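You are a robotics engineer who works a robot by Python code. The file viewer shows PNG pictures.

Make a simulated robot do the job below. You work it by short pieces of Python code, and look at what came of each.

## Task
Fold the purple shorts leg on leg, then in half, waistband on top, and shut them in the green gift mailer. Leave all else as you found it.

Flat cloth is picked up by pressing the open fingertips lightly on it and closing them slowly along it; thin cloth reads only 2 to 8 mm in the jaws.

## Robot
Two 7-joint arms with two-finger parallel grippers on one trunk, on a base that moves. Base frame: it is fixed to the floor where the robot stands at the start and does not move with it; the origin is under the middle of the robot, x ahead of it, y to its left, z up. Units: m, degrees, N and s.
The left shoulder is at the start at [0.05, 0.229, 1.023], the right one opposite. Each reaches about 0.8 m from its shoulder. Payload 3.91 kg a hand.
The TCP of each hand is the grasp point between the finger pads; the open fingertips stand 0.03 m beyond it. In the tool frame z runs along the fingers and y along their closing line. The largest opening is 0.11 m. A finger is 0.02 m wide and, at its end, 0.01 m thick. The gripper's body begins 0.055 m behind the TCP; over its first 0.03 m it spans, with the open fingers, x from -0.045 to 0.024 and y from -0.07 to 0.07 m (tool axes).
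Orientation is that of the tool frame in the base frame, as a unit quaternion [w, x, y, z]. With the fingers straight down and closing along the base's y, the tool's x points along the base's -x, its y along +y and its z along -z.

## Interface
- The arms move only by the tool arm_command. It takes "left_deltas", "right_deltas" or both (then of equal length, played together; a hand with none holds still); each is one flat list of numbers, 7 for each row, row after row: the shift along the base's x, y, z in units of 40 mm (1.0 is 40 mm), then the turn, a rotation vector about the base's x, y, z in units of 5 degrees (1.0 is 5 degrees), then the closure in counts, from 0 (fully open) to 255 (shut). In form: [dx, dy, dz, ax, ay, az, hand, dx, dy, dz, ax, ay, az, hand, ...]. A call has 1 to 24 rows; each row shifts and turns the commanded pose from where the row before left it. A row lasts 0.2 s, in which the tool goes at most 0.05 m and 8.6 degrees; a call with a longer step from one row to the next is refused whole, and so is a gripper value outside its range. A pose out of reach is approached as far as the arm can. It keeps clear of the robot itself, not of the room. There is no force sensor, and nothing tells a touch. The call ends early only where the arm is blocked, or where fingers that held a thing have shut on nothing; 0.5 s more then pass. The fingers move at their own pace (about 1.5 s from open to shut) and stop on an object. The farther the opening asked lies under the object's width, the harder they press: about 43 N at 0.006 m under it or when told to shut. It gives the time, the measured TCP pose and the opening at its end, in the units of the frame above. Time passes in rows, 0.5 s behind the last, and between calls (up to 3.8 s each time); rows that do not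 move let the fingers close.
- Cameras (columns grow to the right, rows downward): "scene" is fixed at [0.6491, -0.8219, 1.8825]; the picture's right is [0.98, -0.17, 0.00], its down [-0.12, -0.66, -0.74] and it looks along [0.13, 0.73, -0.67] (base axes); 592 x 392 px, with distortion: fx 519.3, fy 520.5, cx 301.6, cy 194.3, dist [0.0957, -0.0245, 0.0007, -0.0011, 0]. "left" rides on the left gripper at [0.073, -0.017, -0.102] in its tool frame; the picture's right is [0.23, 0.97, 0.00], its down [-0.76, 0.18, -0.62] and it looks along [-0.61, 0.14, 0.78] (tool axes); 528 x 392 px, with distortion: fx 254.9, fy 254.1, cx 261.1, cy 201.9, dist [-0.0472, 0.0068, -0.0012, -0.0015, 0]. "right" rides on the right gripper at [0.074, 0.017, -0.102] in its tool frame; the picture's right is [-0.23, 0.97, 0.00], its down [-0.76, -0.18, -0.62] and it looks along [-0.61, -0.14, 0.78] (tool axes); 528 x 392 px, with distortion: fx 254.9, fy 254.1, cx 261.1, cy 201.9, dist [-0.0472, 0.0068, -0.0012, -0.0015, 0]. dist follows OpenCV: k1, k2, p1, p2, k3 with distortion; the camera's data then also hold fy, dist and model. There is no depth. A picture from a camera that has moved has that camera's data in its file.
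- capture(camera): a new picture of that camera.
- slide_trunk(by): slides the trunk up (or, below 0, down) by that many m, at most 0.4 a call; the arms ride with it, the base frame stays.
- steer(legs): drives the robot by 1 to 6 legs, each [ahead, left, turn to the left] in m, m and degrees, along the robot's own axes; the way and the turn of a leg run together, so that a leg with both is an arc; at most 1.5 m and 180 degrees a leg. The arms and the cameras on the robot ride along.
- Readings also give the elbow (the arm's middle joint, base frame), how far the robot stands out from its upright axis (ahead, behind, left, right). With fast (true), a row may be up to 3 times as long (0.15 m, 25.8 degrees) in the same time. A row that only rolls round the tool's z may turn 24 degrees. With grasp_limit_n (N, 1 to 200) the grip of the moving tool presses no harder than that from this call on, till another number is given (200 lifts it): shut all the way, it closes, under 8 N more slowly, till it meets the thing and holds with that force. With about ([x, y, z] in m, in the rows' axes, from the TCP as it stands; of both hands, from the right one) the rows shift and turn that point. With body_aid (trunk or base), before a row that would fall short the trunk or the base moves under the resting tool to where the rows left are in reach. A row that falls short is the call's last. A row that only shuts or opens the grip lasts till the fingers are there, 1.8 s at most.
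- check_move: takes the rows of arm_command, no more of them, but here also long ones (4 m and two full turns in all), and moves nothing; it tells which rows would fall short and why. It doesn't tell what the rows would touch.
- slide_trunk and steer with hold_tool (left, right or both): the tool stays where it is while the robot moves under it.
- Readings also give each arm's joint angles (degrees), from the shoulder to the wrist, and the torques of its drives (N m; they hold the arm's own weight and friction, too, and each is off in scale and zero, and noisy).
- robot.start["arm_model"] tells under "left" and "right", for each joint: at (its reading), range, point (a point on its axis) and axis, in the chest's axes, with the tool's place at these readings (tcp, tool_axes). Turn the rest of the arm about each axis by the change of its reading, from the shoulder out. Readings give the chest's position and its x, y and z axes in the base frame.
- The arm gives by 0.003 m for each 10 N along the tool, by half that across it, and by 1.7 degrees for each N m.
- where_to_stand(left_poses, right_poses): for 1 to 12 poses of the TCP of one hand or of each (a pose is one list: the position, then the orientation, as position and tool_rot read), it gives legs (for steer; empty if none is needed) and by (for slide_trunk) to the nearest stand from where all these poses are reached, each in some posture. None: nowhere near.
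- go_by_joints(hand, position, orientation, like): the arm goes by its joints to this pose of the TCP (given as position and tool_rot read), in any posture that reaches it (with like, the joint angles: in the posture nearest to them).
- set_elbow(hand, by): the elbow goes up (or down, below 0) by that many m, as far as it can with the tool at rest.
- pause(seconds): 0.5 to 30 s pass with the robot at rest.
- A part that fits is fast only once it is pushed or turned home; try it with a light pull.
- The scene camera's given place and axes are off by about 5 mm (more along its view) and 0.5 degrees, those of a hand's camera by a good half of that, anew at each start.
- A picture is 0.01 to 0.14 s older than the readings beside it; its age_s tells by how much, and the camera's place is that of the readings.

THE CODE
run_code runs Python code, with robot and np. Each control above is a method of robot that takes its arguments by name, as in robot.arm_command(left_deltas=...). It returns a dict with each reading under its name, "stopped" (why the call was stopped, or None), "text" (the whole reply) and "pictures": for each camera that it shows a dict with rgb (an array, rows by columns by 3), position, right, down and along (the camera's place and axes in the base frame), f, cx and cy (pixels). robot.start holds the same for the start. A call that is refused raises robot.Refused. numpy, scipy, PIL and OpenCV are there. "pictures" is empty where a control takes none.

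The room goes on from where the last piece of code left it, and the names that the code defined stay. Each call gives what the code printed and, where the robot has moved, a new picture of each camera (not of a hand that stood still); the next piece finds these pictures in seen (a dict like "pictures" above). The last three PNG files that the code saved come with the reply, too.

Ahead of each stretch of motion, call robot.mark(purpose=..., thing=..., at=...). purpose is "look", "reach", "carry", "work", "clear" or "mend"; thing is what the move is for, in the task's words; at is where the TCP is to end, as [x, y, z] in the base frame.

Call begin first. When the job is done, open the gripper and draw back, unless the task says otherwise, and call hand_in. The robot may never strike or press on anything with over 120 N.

Request:
begin()

```text
The code runs in /workdir/runs/start0.
time: 0.0
left_position: [0.4886, 0.2073, 0.9778]
left_tool_rot: [0.002, -0.001, 1.0, -0.003]
left_opening: 0.1101
left_joint angles: [113.8, 41.1, -98.0, 89.5, 107.9, -97.5, 48.5]
left_joint torques: [12.27, -2.03, 4.7, -1.28, 0.2, -0.03, 0.15]
left_elbow: [0.2771, 0.4181, 1.12]
right_position: [0.3978, -0.1232, 0.939]
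right_tool_rot: [0.004, 0.001, 1.0, -0.002]
right_opening: 0.1101
right_joint angles: [104.8, 37.9, -87.5, 111.3, -75.3, 96.6, -105.5]
right_joint torques: [12.3, -0.79, 4.75, -1.45, 0.12, -0.01, -0.01]
right_elbow: [0.2979, -0.4041, 1.09]
trunk travel left (down, up): [-0.243, 0.26]
robot x, y, heading: [0.0003, -0.0022, 0.1]
stands out: [0.54, 0.3, 0.48, 0.46]
chest position: [0.0001, 0.0001, 1.0233]
chest axes: [[1.0, 0.0, 0.0], [0.0, 1.0, 0.0], [0.0, 0.0, 1.0]]
at 0 s; pictures: scene, right, left
```

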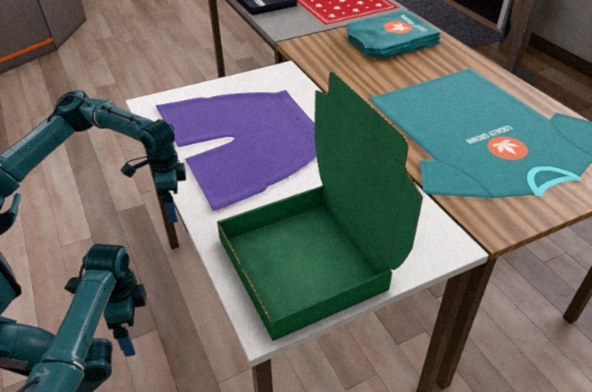

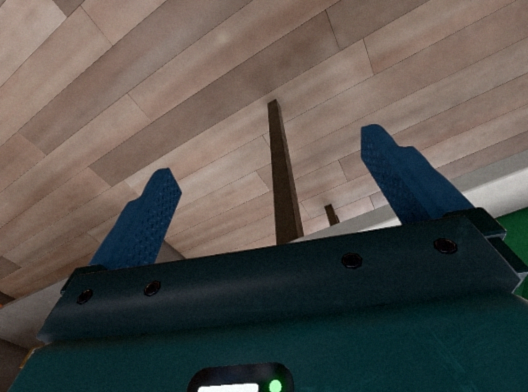

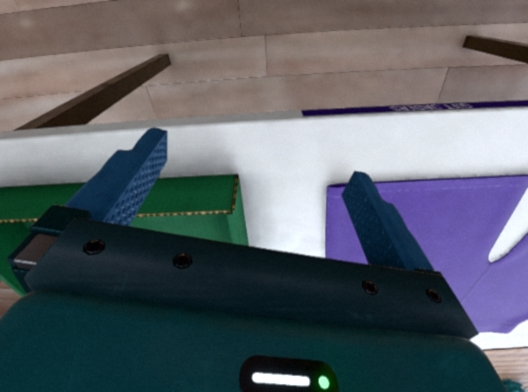

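```python
from PIL import Image
import cv2, json
s=robot.start
print(s.keys())
for k,v in s['pictures'].items():
    print(k,{a:(b if a!='rgb' else b.shape) for a,b in v.items()})
print(s['arm_model'])
def big(p,name,f=3,box=None):
    im=Image.fromarray(p['rgb'])
    if box: im=im.crop(box)
    im=im.resize((int(im.width*f),int(im.height*f)),Image.LANCZOS); im.save(name)
big(s['pictures']['scene'],'a.png',4,(110,40,510,380))
big(s['pictures']['left'],'b.png',2.5)
```

```text
dict_keys(['stopped', 'text', 'time', 'left_position', 'left_tool_rot', 'left_opening', 'left_joint angles', 'left_joint torques', 'left_elbow', 'right_position', 'right_tool_rot', 'right_opening', 'right_joint angles', 'right_joint torques', 'right_elbow', 'trunk travel left (down, up)', 'robot x, y, heading', 'stands out', 'chest position', 'chest axes', 'pictures', 'arm_model'])
scene {'position': array([ 0.6491, -0.8219,  1.8825]), 'right': array([ 0.9849, -0.1728,  0.    ]), 'down': array([-0.1164, -0.6634, -0.7391]), 'along': array([ 0.1278,  0.728 , -0.6736]), 'f': 519.3, 'cx': 301.6, 'cy': 194.3, 'fy': 520.5, 'dist': array([ 0.0957, -0.0245,  0.0007, -0.0011,  0.    ]), 'model': 'radial', 'age_s': 0.1, 'rgb': (392, 592, 3)}
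right {'position': array([ 0.3238, -0.1043,  1.0394]), 'right': array([ 0.2289,  0.9734, -0.0017]), 'down': array([ 0.7566, -0.1769,  0.6295]), 'along': array([ 0.6124, -0.1454, -0.7771]), 'f': 254.9, 'cx': 261.1, 'cy': 201.9, 'fy': 254.1, 'dist': array([-0.0472,  0.0068, -0.0012, -0.0015,  0.    ]), 'model': 'radial', 'age_s': 0.049, 'rgb': (392, 528, 3)}
left {'position': array([0.4149, 0.1906, 1.0811]), 'right': array([-0.2284,  0.9736, -0.0075]), 'down': array([0.7593, 0.1829, 0.6246]), 'along': array([ 0.6095,  0.137 , -0.7809]), 'f': 254.9, 'cx': 261.1, 'cy': 201.9, 'fy': 254.1, 'dist': array([-0.0472,  0.0068, -0.0012, -0.0015,  0.    ]), 'model': 'radial', 'age_s': 0.042, 'rgb': (392, 528, 3)}
{'left': {'at': [113.83, 41.1, -97.95, 89.55, 107.91, -97.47, 48.54], 'range': [[-66.0, 170.0], [-23.0, 147.0], [-147.0, 147.0], [2.0, 144.0], [-164.0, 164.0], [-115.0, 115.0], [-172.0, 172.0]], 'point': [[0.05, 0.1646, 0.0], [0.05, 0.229, 0.0], [0.1141, 0.2901, 0.0283], [0.2767, 0.4179, 0.0971], [0.3535, 0.36, 0.1165], [0.4875, 0.2088, 0.1448], [0.4877, 0.2084, 0.0898]], 'axis': [[0.0, -1.0, 0.0], [-0.404, 0.0, 0.9148], [-0.6893, -0.6574, -0.3044], [0.3169, 0.1043, -0.9427], [-0.6569, 0.7411, -0.1388], [-0.7485, -0.6632, 0.0012], [-0.0051, 0.0075, 1.0]], 'slides': [False, False, False, False, False, False, False], 'tcp': [0.4884, 0.2074, -0.0452], 'tool_axes': [[-1.0, -0.0014, -0.0051], [-0.0014, 1.0, -0.0075], [0.0051, -0.0075, -1.0]]}, 'right': {'at': [104.84, 37.92, -87.47, 111.27, -75.34, 96.57, -105.51], 'range': [[-66.0, 170.0], [-23.0, 147.0], [-147.0, 147.0], [2.0, 144.0], [-164.0, 164.0], [-115.0, 115.0], [-172.0, 172.0]], 'point': [[0.05, -0.1646, 0.0], [0.05, -0.229, 0.0], [0.1209, -0.2862, 0.0188], [0.298, -0.4037, 0.0666], [0.342, -0.3176, 0.0827], [0.3963, -0.1223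, 0.1058], [0.3967, -0.1225, 0.0508]], 'axis': [[0.0, -1.0, 0.0], [0.2562, 0.0, -0.9666], [0.7626, -0.6145, 0.2021], [-0.2821, -0.0348, 0.9587], [0.2659, 0.9573, 0.113], [-0.9632, 0.2687, -0.0098], [0.009, -0.004, -1.0]], 'slides': [False, False, False, False, False, False, False], 'tcp': [0.398, -0.123, -0.0842], 'tool_axes': [[-1.0, 0.0014, -0.009], [0.0015, 1.0, -0.004], [0.009, -0.004, -1.0]]}}
at 0 s; pictures: a.png, b.png
```

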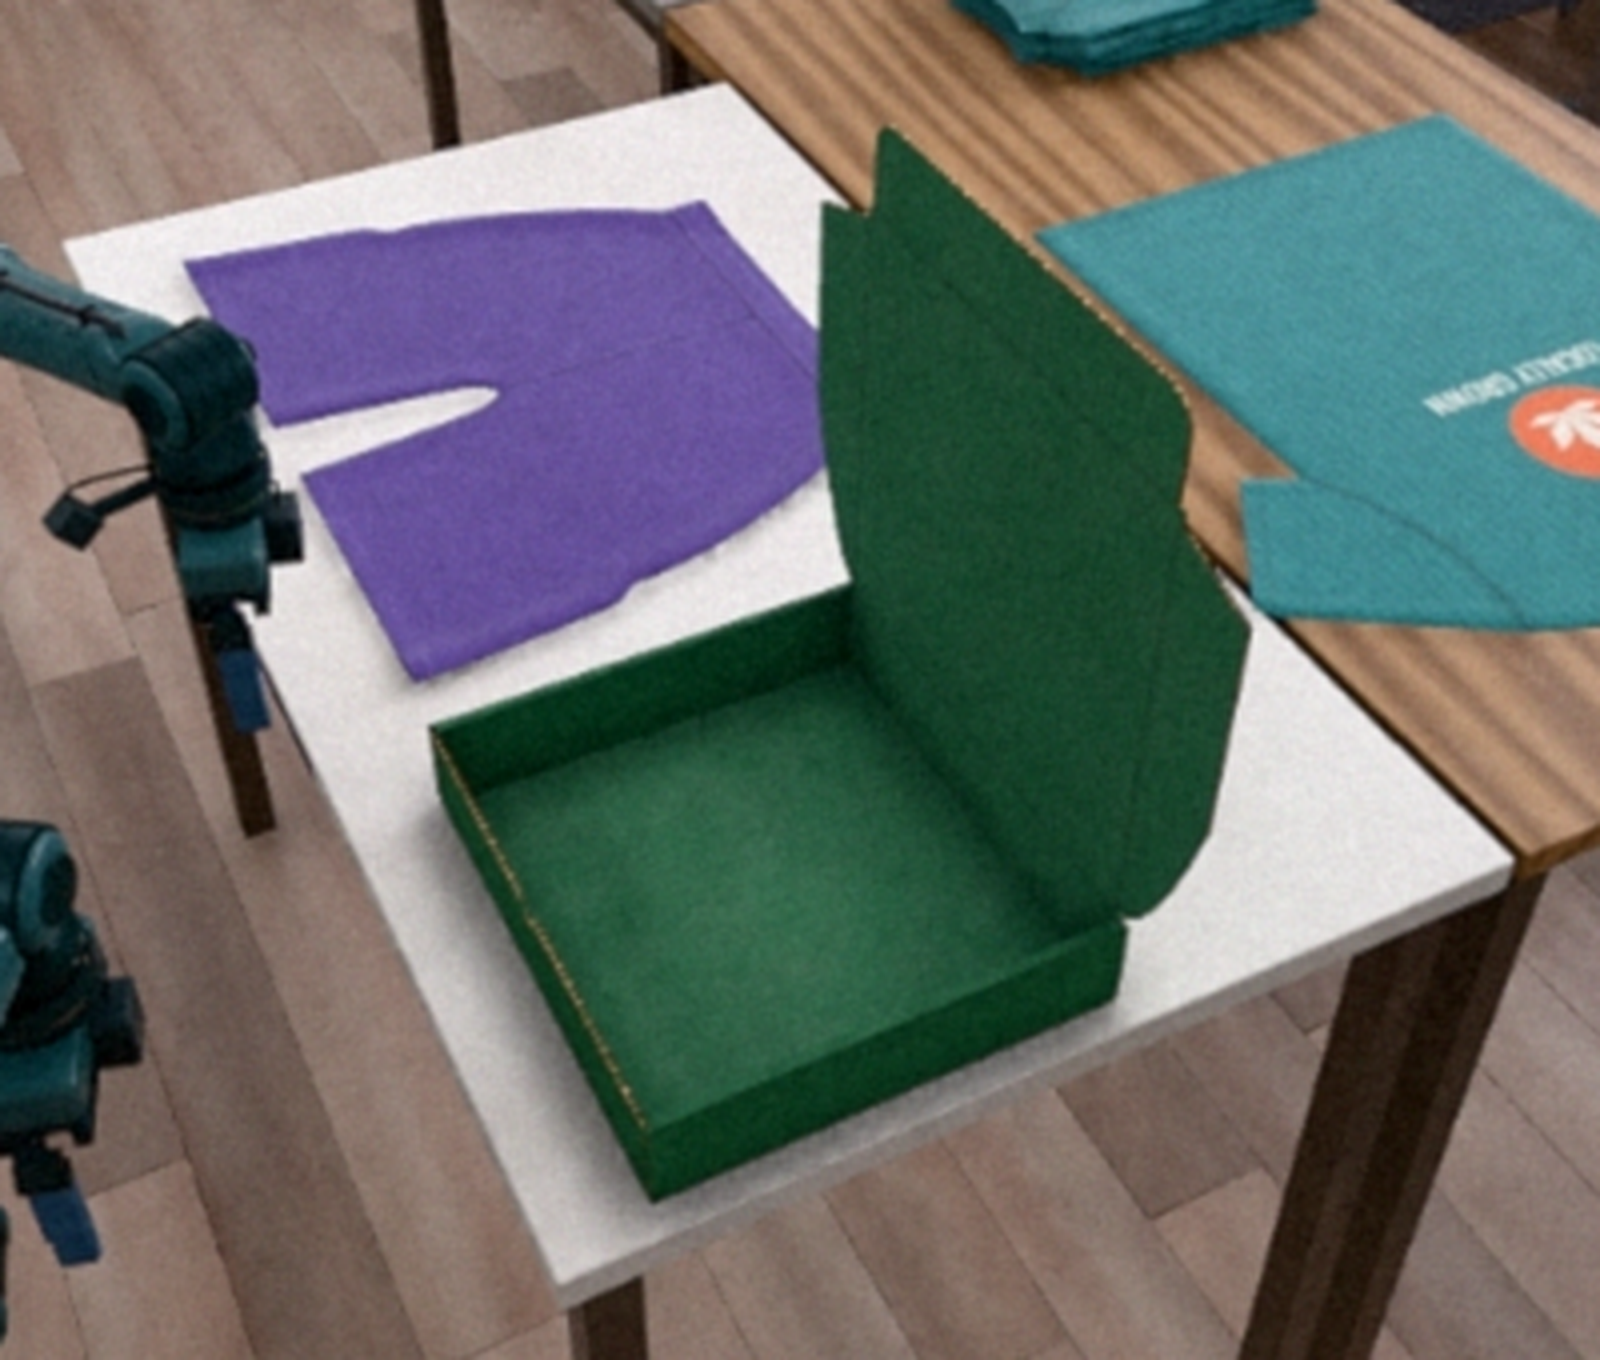

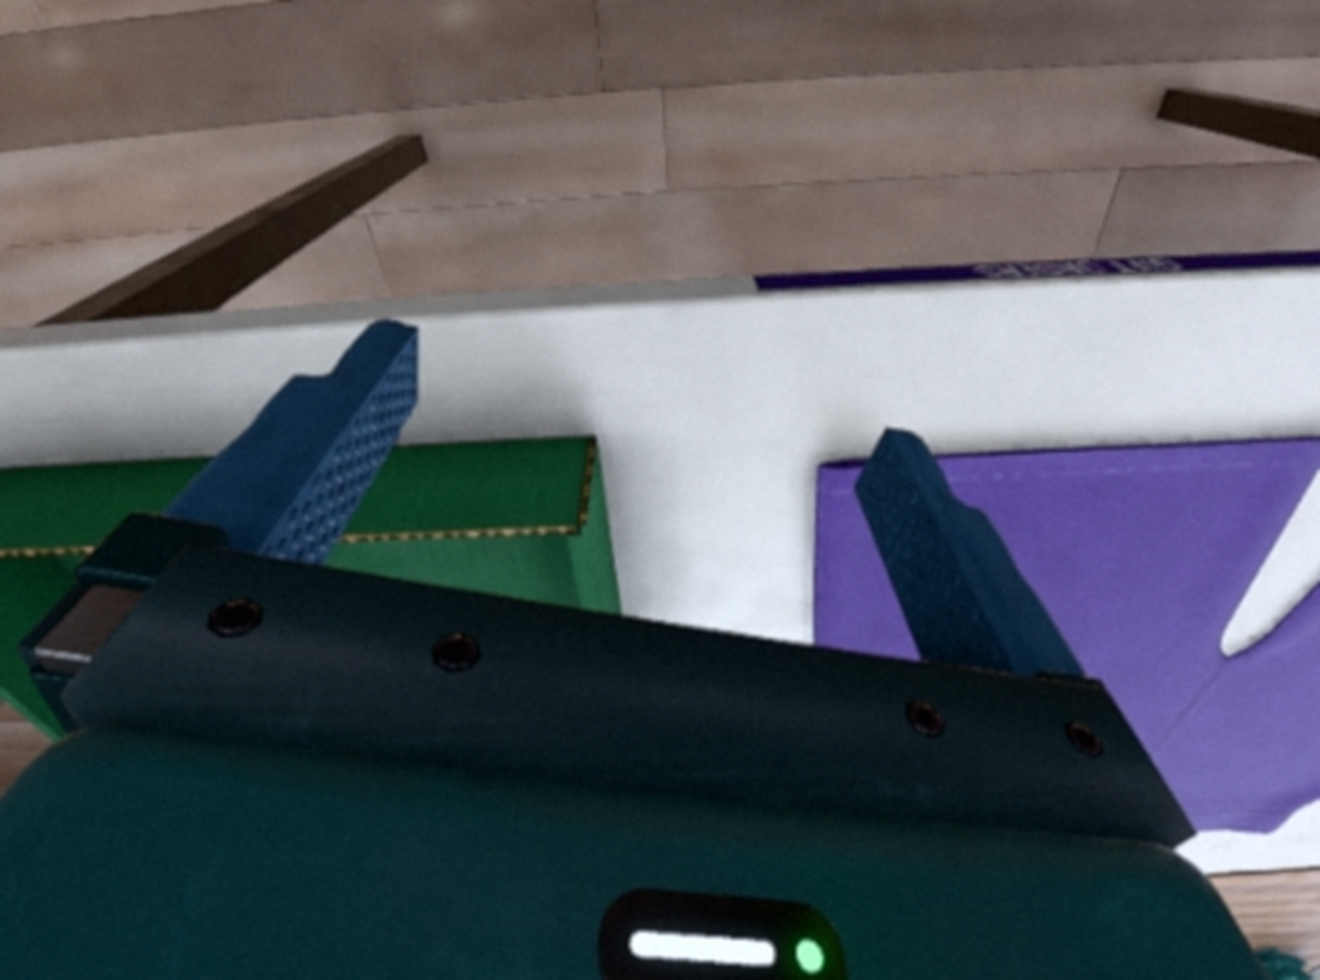

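```python
def avg(cam,n=8):
    ps=[robot.capture(camera=cam)['pictures'][cam] for _ in range(n)]
    p=dict(ps[-1]); p['rgb']=np.clip(np.mean([q['rgb'].astype(float) for q in ps],0),0,255).astype(np.uint8); return p
S0=avg('scene',10); L0=avg('left',4)
def big(p,name,f=3,box=None,gamma=1.0,grid=0):
    a=p['rgb'].astype(float)/255
    a=(a**gamma*255).astype(np.uint8)
    if box is None: box=(0,0,a.shape[1],a.shape[0])
    a=a[box[1]:box[3],box[0]:box[2]]
    a=cv2.resize(a,None,fx=f,fy=f,interpolation=cv2.INTER_CUBIC)
    if grid:
        for x in range((box[0]//grid+1)*grid,box[2],grid):
            X=int((x-box[0]+.5)*f); cv2.line(a,(X,0),(X,12),(255,255,0),1); cv2.putText(a,str(x),(X-12,24),0,0.4,(255,255,0),1)
        for y in range((box[1]//grid+1)*grid,box[3],grid):
            Y=int((y-box[1]+.5)*f); cv2.line(a,(0,Y),(12,Y),(255,255,0),1); cv2.putText(a,str(y),(14,Y+4),0,0.4,(255,255,0),1)
    Image.fromarray(a).save(name)
big(S0,'a.png',6,(290,60,440,290),0.6,10)
big(S0,'b.png',6,(200,170,410,350),0.6,10)
big(S0,'c.png',6,(120,50,340,220),1,10)
```

```text
at 0 s; pictures: a.png, b.png, c.png
```

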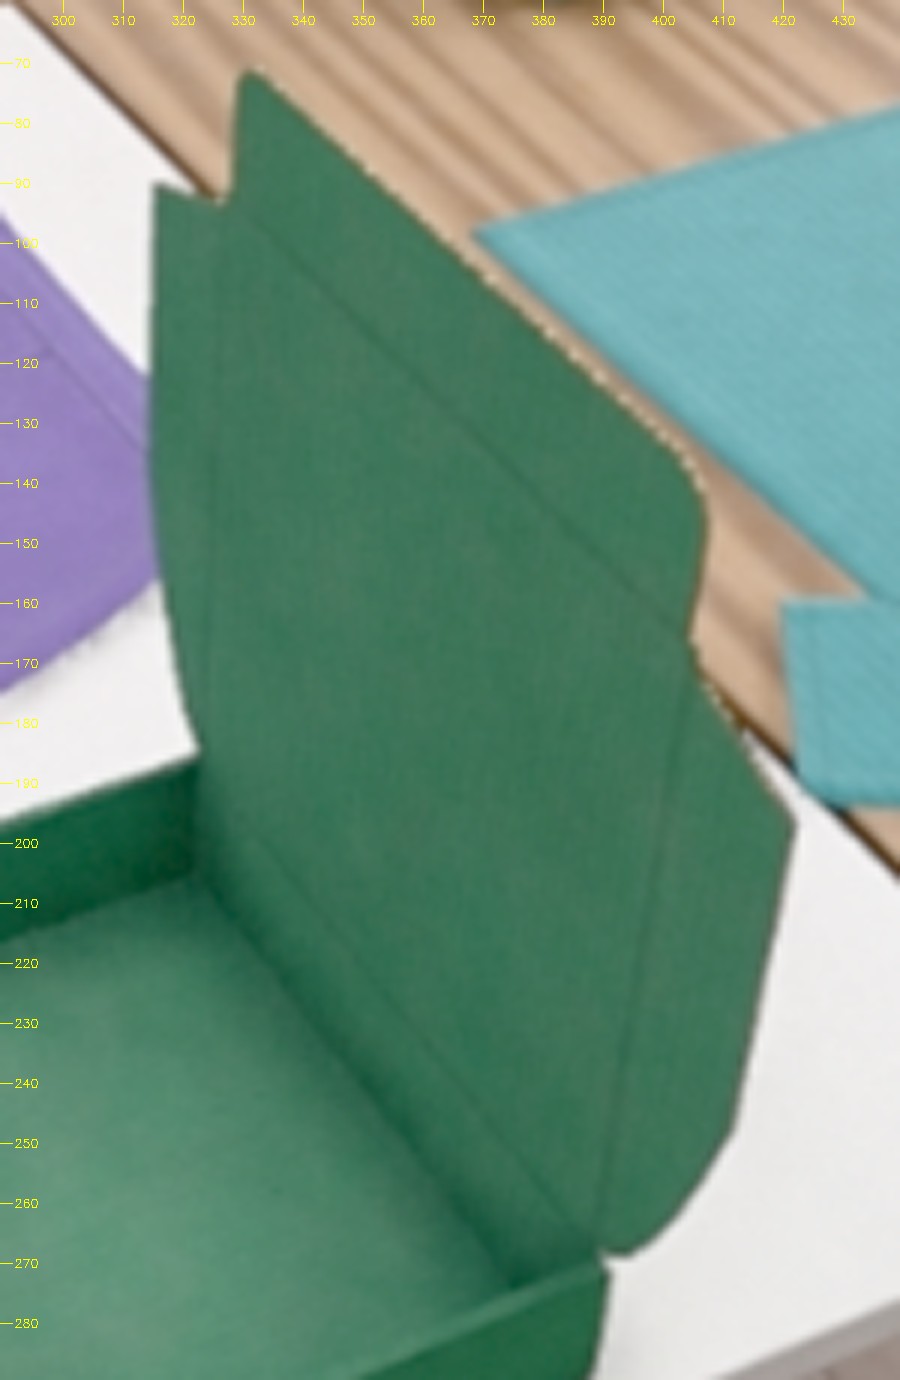

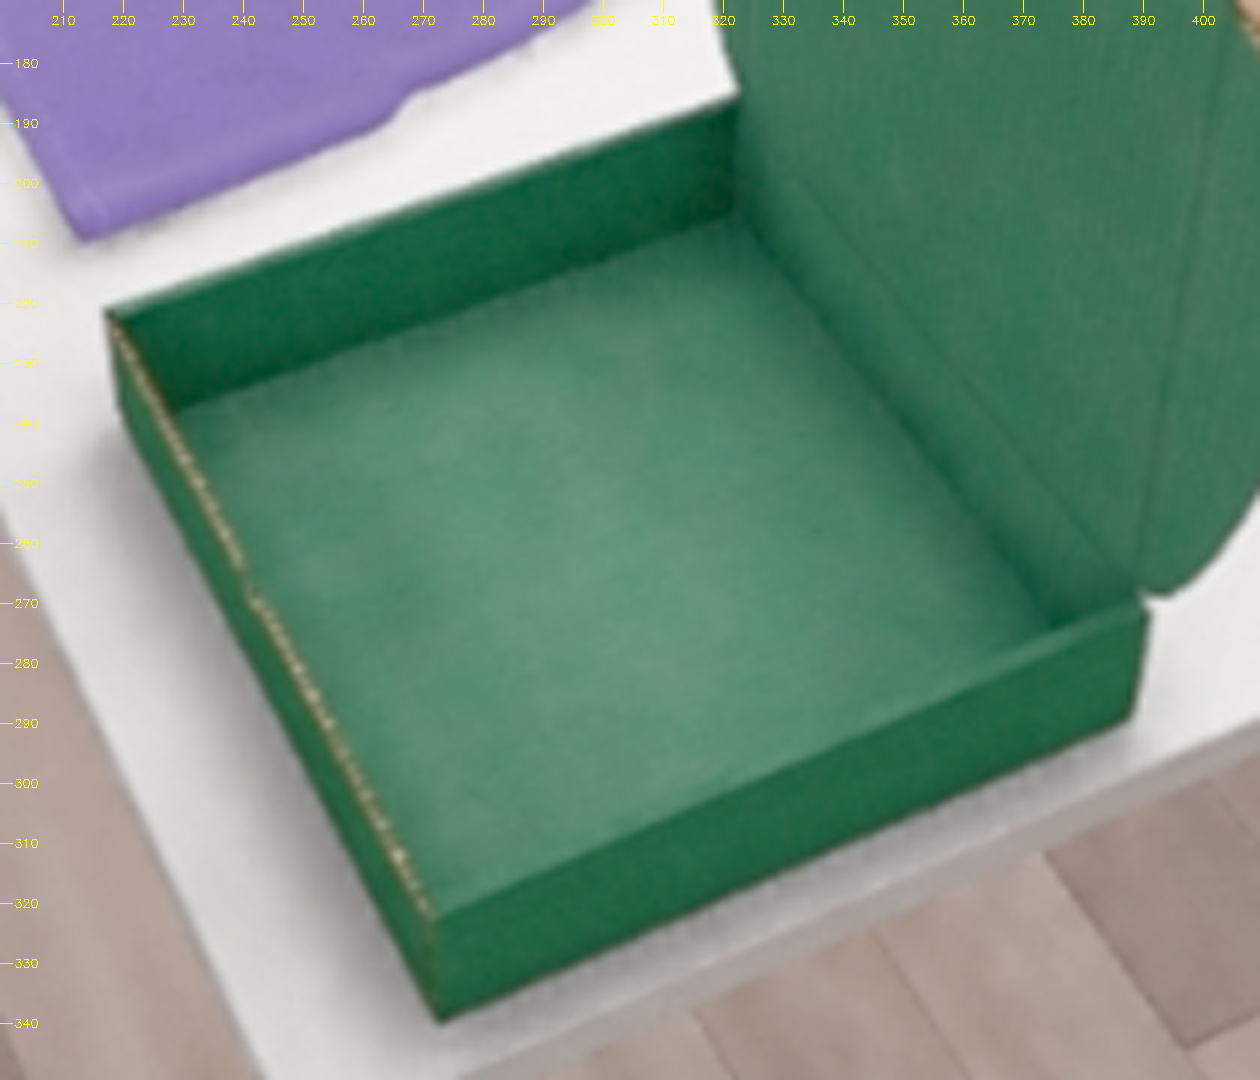

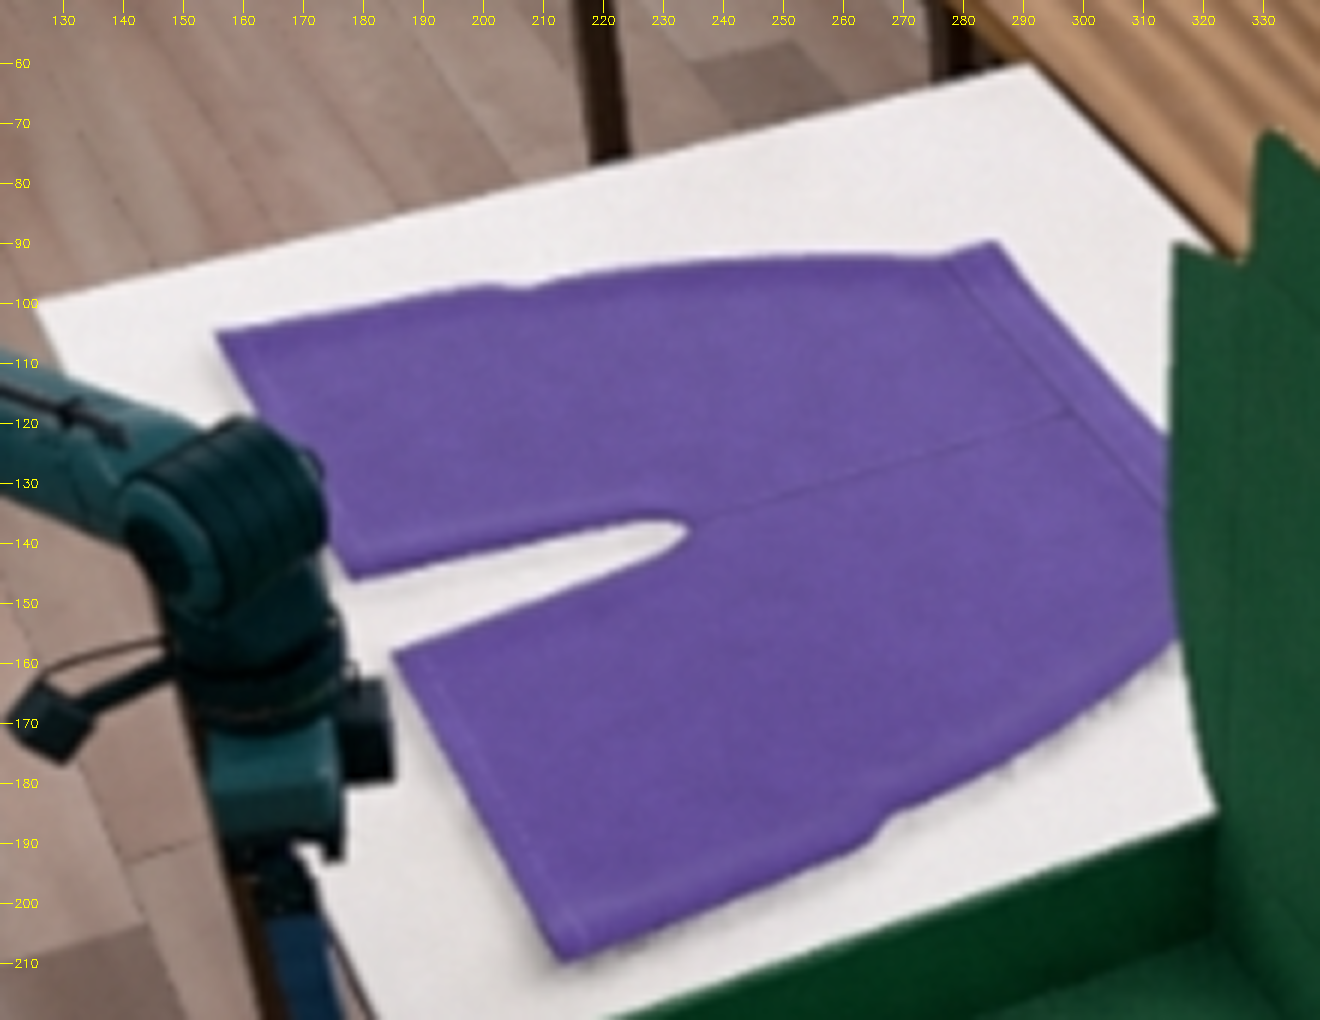

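```python
def K(p): return np.array([[p['f'],0,p['cx']],[0,p.get('fy',p['f']),p['cy']],[0,0,1.]])
def Rc(p): return np.array([p['right'],p['down'],p['along']])
def ray(p,u,v):
    x=cv2.undistortPoints(np.array([[[u,v]]],float),K(p),np.array(p['dist']))[0,0]
    d=Rc(p).T@np.array([x[0],x[1],1]); return np.array(p['position']),d/np.linalg.norm(d)
def onz(p,u,v,z):
    o,d=ray(p,u,v); return o+d*(z-o[2])/d[2]
def onplane(p,u,v,p0,n):
    o,d=ray(p,u,v); n=np.array(n,float); return o+d*((np.array(p0)-o)@n)/(d@n)
def proj(p,X):
    X=np.atleast_2d(np.array(X,float)); c=(X-np.array(p['position']))@Rc(p).T
    return cv2.projectPoints(c,np.zeros(3),np.zeros(3),K(p),np.array(p['dist']))[0][:,0]
def tri(*obs):
    A=np.zeros((3,3));b=np.zeros(3);rs=[]
    for p,u,v in obs:
        o,d=ray(p,u,v);M=np.eye(3)-np.outer(d,d);A+=M;b+=M@o;rs.append((o,M))
    X=np.linalg.solve(A,b);return X.round(4),[round(float(np.linalg.norm(M@(X-o))),4) for o,M in rs]
np.set_printoptions(precision=4,suppress=True)
print('box FL top',tri((S0,217.3,221.3),(L0,582/2.5-.5,530/2.5-.5)))
print('box FL bot',tri((S0,219,238),(L0,596/2.5-.5,437/2.5-.5)))
print('shorts corner',tri((S0,213.3,209.5),(L0,818/2.5-.5,464/2.5-.5)))
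print('crotch',tri((S0,234.3,138),(L0,1226/2.5-.5,655/2.5-.5)))
big(L0,'a.png',5,(300,90,528,370),1,10)
big(L0,'b.png',5,(0,110,280,330),0.7,10)
```

```text
box FL top (array([0.5959, 0.1998, 0.8748]), [0.0, 0.0])
box FL bot (array([0.5928, 0.2004, 0.8073]), [0.001, 0.001])
shorts corner (array([0.5825, 0.3171, 0.8076]), [0.0018, 0.0018])
crotch (array([0.673 , 0.6765, 0.7998]), [0.0, 0.0])
at 0 s; pictures: a.png, b.png
```

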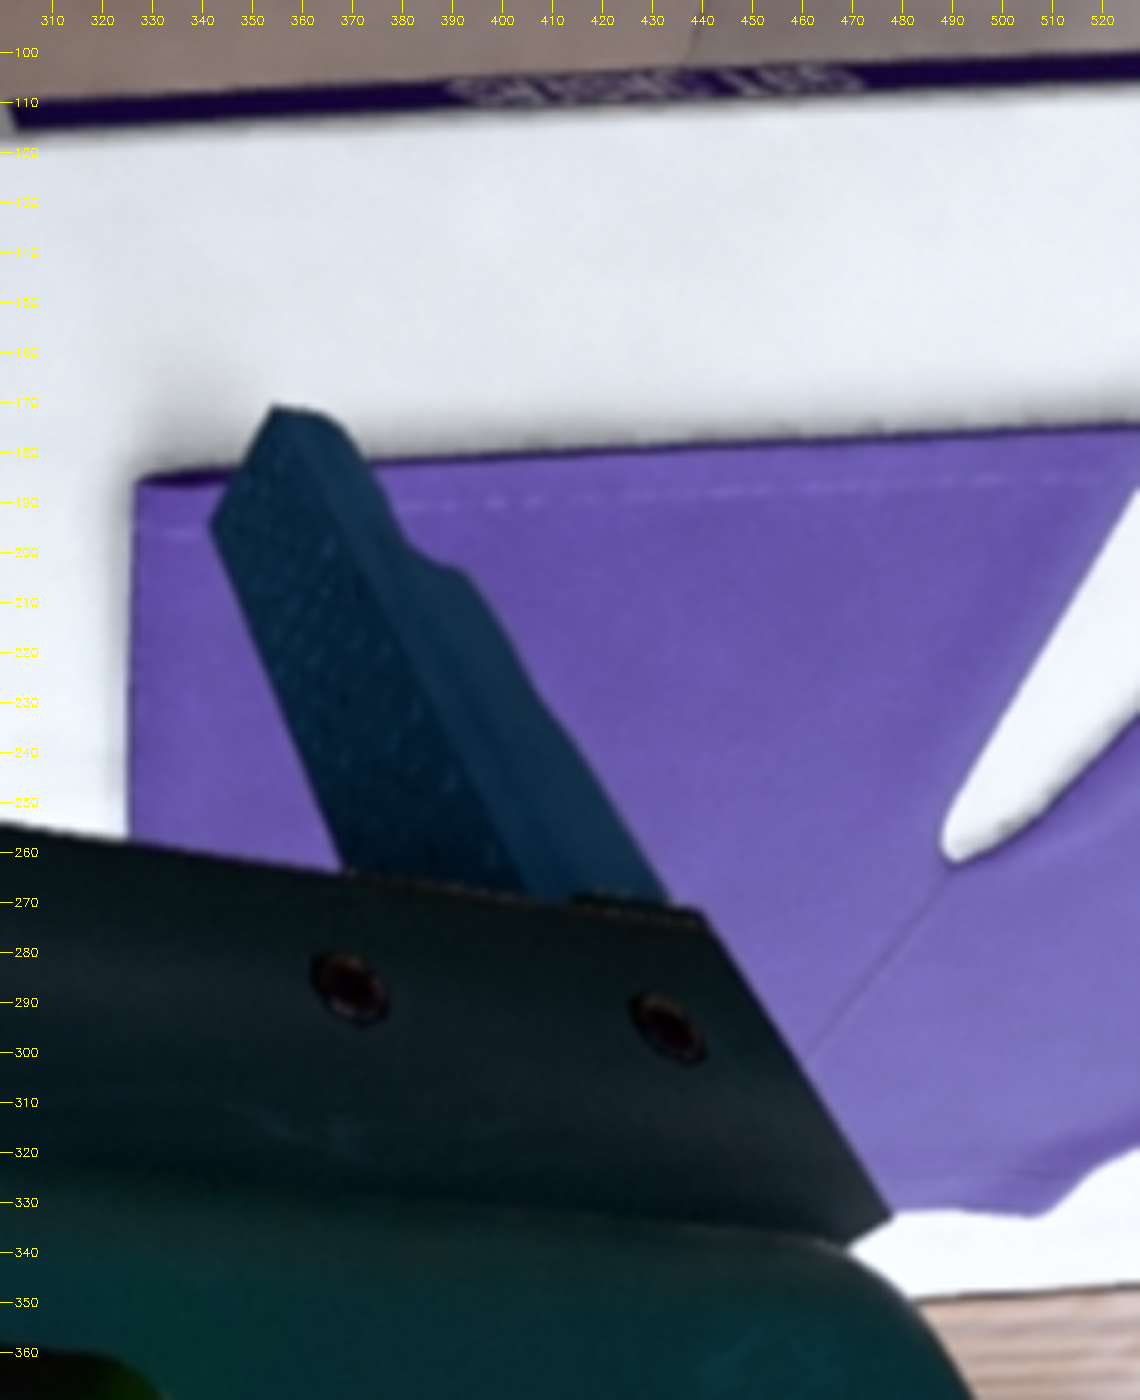

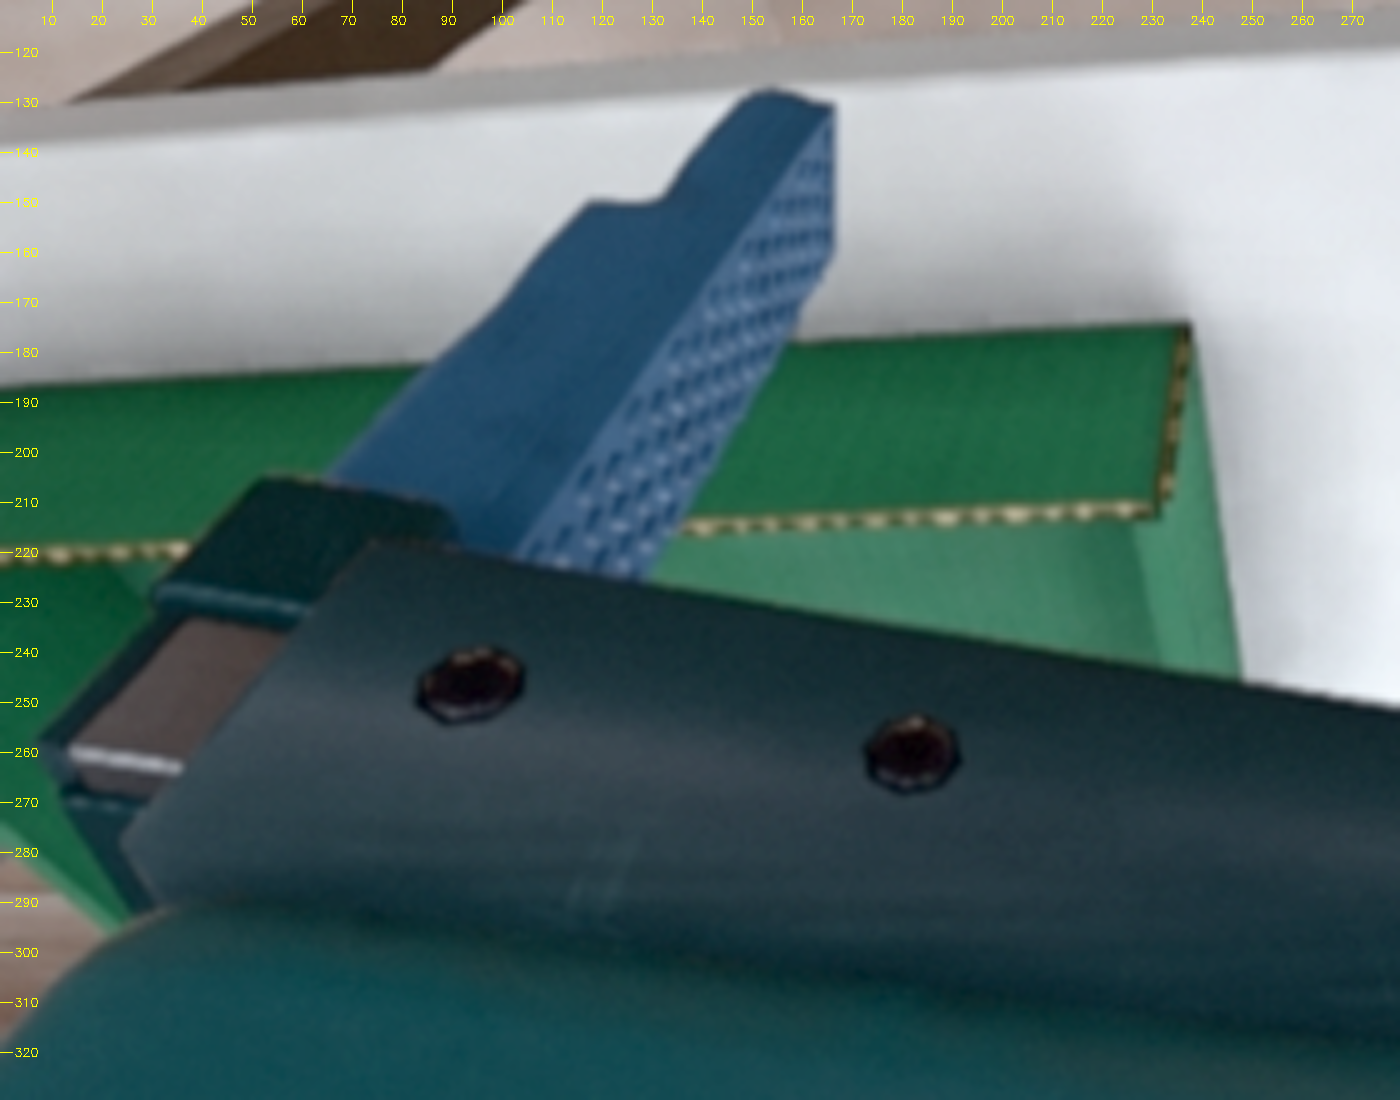

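```python
ZT=0.805
for n,(u,v) in dict(hemRo=(213.3,209.7),hemRi=(185,158.3),crotch=(234.3,138),hemLi=(178.3,146.2),hemLo=(155.3,104.8),waistL=(285.3,89.5),waistmid=(298.5,117.7),sideL=(205,97.5),sideR=(266,187),
   tFL=(125.5,99.5),tBL=(291.5,60),tFR=(249.5,361),tBR=(488,254.5),boxFR=(272.8,340),boxBR=(388,289),boxFL=(219,238)).items():
    print(n,onz(S0,u,v,ZT))
for n,(u,v) in dict(FL=(217.3,221.3),FR=(272,322.5),BR=(391,270.5),BL=(322.7,184.8)).items(): print(n,onz(S0,u,v,0.873))
def topview(p,name,z,x0,x1,y0,y1,res=0.001,gamma=1,step=0.05):
    xs=np.arange(x1,x0,-res);ys=np.arange(y1,y0,-res)
    Y,X=np.meshgrid(ys,xs);P=np.stack([X.ravel(),Y.ravel(),np.full(X.size,z)],1)
    c=(P-np.array(p['position']))@Rc(p).T
    a=c[:,:2]/np.maximum(c[:,2:],1e-3);r2=(a**2).sum(1);k1,k2,p1,p2,k3=p['dist']
    f=1+k1*r2+k2*r2**2
    xd=a[:,0]*f+2*p1*a[:,0]*a[:,1]+p2*(r2+2*a[:,0]**2);yd=a[:,1]*f+p1*(r2+2*a[:,1]**2)+2*p2*a[:,0]*a[:,1]
    U=(xd*p['f']+p['cx']);V=(yd*p['fy']+p['cy']);U[(c[:,2]<0.01)|(r2>3)]=-99
    im=cv2.remap(p['rgb'],U.reshape(X.shape).astype('f4'),V.reshape(X.shape).astype('f4'),cv2.INTER_CUBIC)
    im=((im/255.)**gamma*255).astype(np.uint8);ov=im.copy()
    for x in np.arange(np.ceil(x0/step)*step,x1,step):
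        r=int((x1-x)/res);cv2.line(ov,(0,r),(im.shape[1],r),(255,255,0),1);cv2.putText(im,'%.2f'%x,(2,r-2),0,0.45,(255,0,0),1)
    for y in np.arange(np.ceil(y0/step)*step,y1,step):
        r=int((y1-y)/res);cv2.line(ov,(r,0),(r,im.shape[0]),(255,255,0),1);cv2.putText(im,'%.2f'%y,(r+2,14),0,0.45,(255,0,0),1)
    im=cv2.addWeighted(im,.7,ov,.3,0)
    Image.fromarray(im).save(name)
topview(S0,'a.png',ZT,0.4,1.25,-0.3,1.15)
topview(L0,'b.png',ZT,0.4,1.25,-0.3,1.15)
```

```text
hemRo [0.5832 0.3212 0.805 ]
hemRi [0.5037 0.5835 0.805 ]
crotch [0.6729 0.6693 0.805 ]
hemLi [0.4822 0.6541 0.805 ]
hemLo [0.3995 0.9271 0.805 ]
waistL [0.8961 0.9554 0.805 ]
waistmid [0.9143 0.7542 0.805 ]
sideL [0.5836 0.9489 0.805 ]
sideR [0.7498 0.3952 0.805 ]
tFL [0.2893 0.9815 0.805 ]
tBL [0.9579 1.1852 0.805 ]
tFR [ 0.6412 -0.1868  0.805 ]
tBR [1.3086 0.0182 0.805 ]
boxFR [ 0.6998 -0.1435  0.805 ]
boxBR [ 1.0092 -0.0486  0.805 ]
boxFL [0.5934 0.2036 0.805 ]
FL [0.5958 0.2016 0.873 ]
FR [ 0.7006 -0.142   0.873 ]
BR [ 1.0105 -0.0444  0.873 ]
BL [0.909  0.2992 0.873 ]
at 0 s; pictures: a.png, b.png
```

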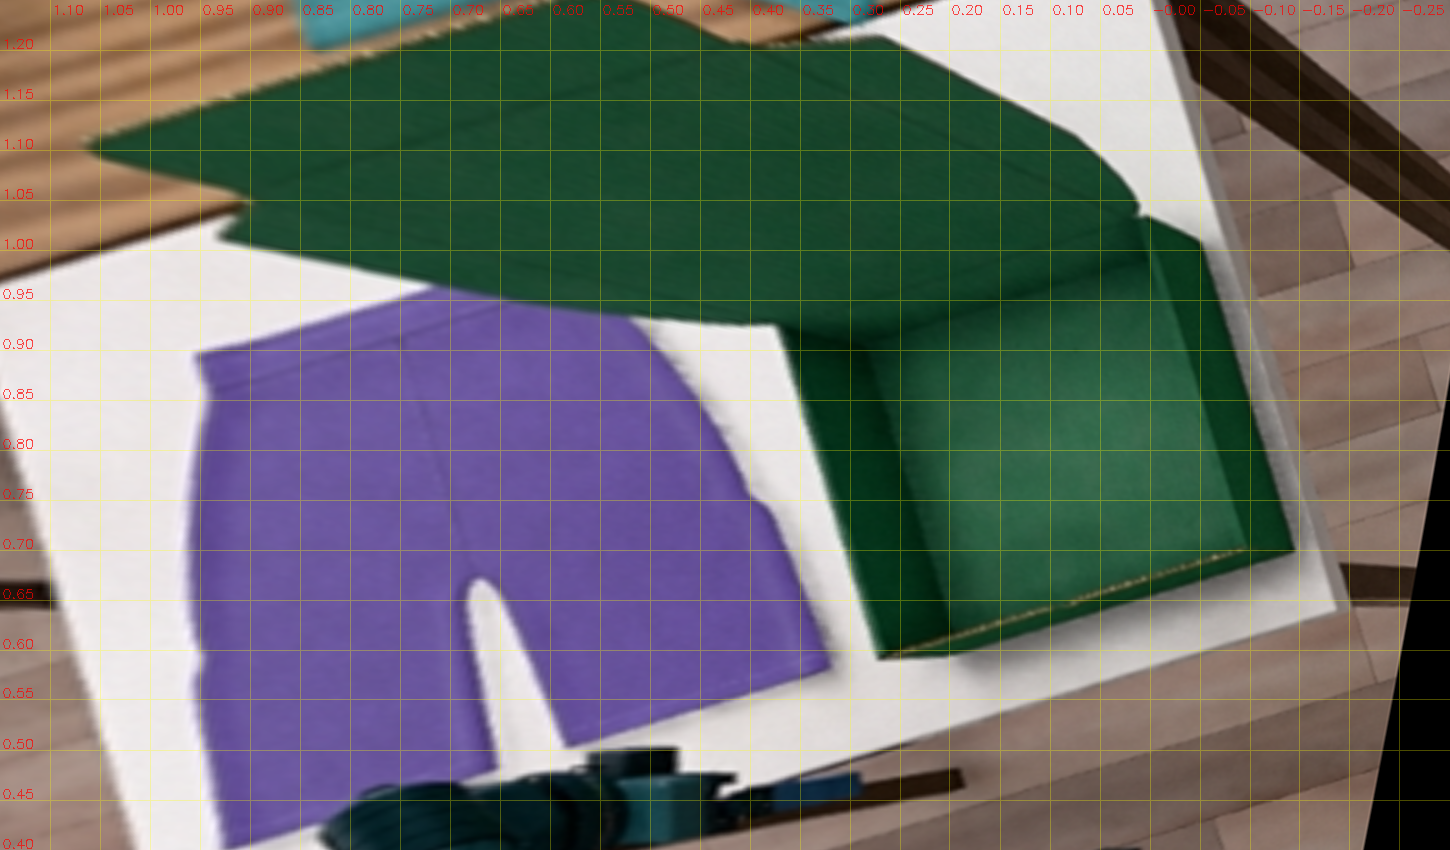

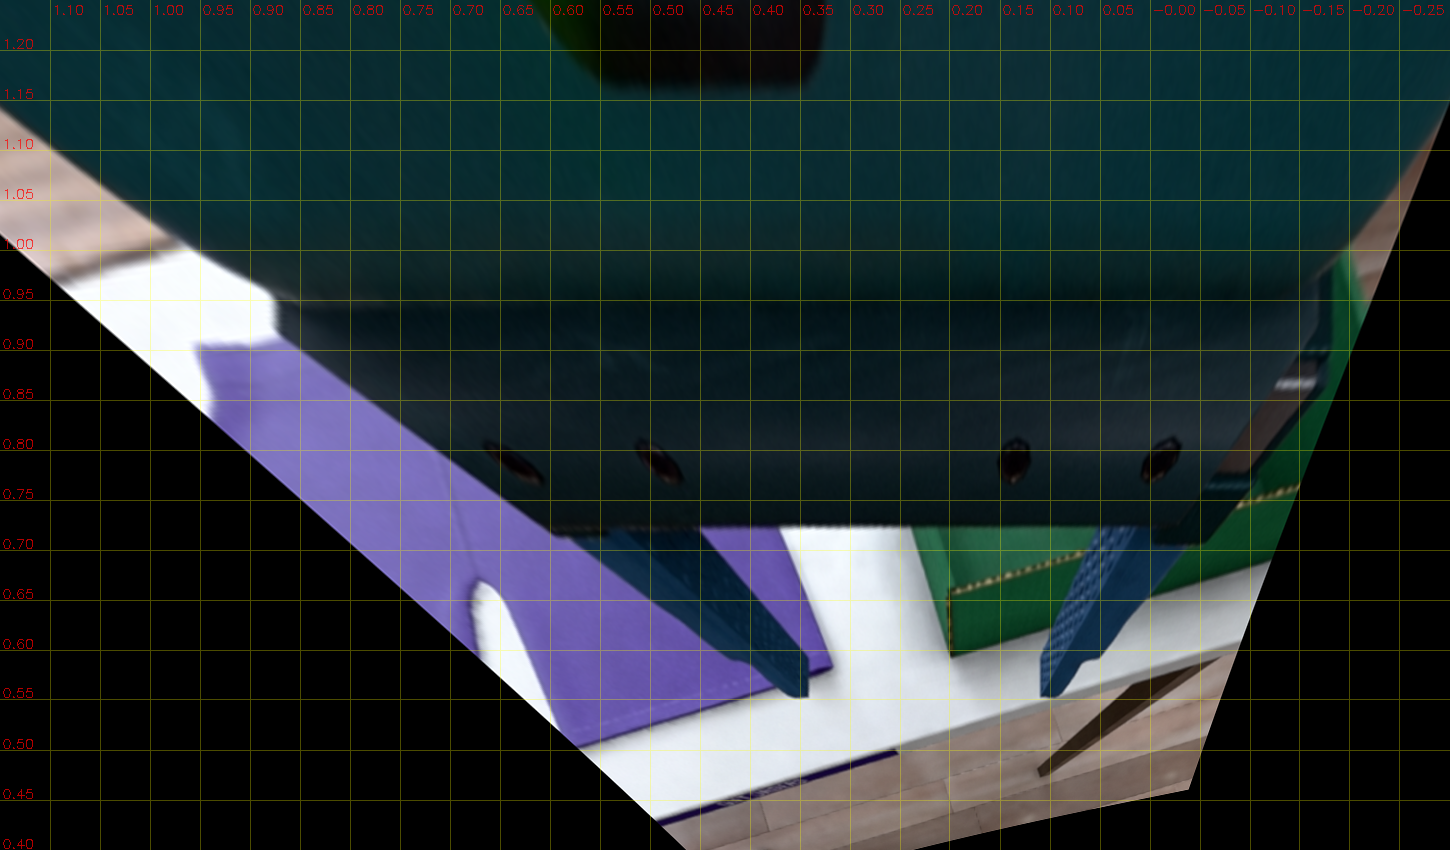

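```python
TH=np.radians(16.9)
RT=np.array([[np.cos(TH),-np.sin(TH),0],[np.sin(TH),np.cos(TH),0],[0,0,1]])  # table->base
def B(p): return RT@np.array(p,float)
def T(p): return RT.T@np.array(p,float)
for n,(u,v) in dict(FL=(217.3,221.3),FR=(272,322.5),BR=(391,270.5),BL=(322.7,184.8)).items(): print(n,T(onz(S0,u,v,0.873)))
nl=B([0,1,0])
for l in (-0.32,-0.325,-0.33):
  print(l,[T(onplane(S0,u,v,B([0,l,0]),nl)) for u,v in [(388.7,267.5),(404,166)]])
for l in (0.005,0.01,0.015):
  print(l,[T(onplane(S0,u,v,B([0,l,0]),nl)) for u,v in [(323,186),(327,93.5)]])
big(S0,'a.png',4,(0,80,200,392),0.6,20)
big(robot.start['pictures']['right'],'b.png',2.5,None,0.8,20)
print(proj(S0,[[0,0,1.02],[0.1,0,1.02],[0.1,0,0.8],[0.1,0,0.5],[0.3,0,0.2],[0.3,0.25,0.2],[0.05,0.229,1.02]]))
```

```text
FL [0.6287 0.0197 0.873 ]
FR [ 0.6291 -0.3396  0.873 ]
BR [ 0.9539 -0.3362  0.873 ]
BL [0.9567 0.022  0.873 ]
-0.32 [array([ 0.9593, -0.32  ,  0.864 ]), array([ 0.9531, -0.32  ,  1.1945])]
-0.325 [array([ 0.9549, -0.325 ,  0.8718]), array([ 0.9488, -0.325 ,  1.1997])]
-0.33 [array([ 0.9505, -0.33  ,  0.8796]), array([ 0.9444, -0.33  ,  1.205 ])]
0.005 [array([0.948 , 0.005 , 0.8852]), array([0.9496, 0.005 , 1.1918])]
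0.01 [array([0.9509, 0.01  , 0.8801]), array([0.9525, 0.01  , 1.1883])]
0.015 [array([0.9538, 0.015 , 0.875 ]), array([0.9554, 0.015 , 1.1847])]
[[-85.6972 277.7883]
 [-29.7806 270.3436]
 [ 10.1347 330.7036]
 [ 50.5262 393.4563]
 [148.0485 428.2335]
 [152.0134 356.6628]
 [-24.8011 198.6894]]
at 0 s; pictures: a.png, b.png
```

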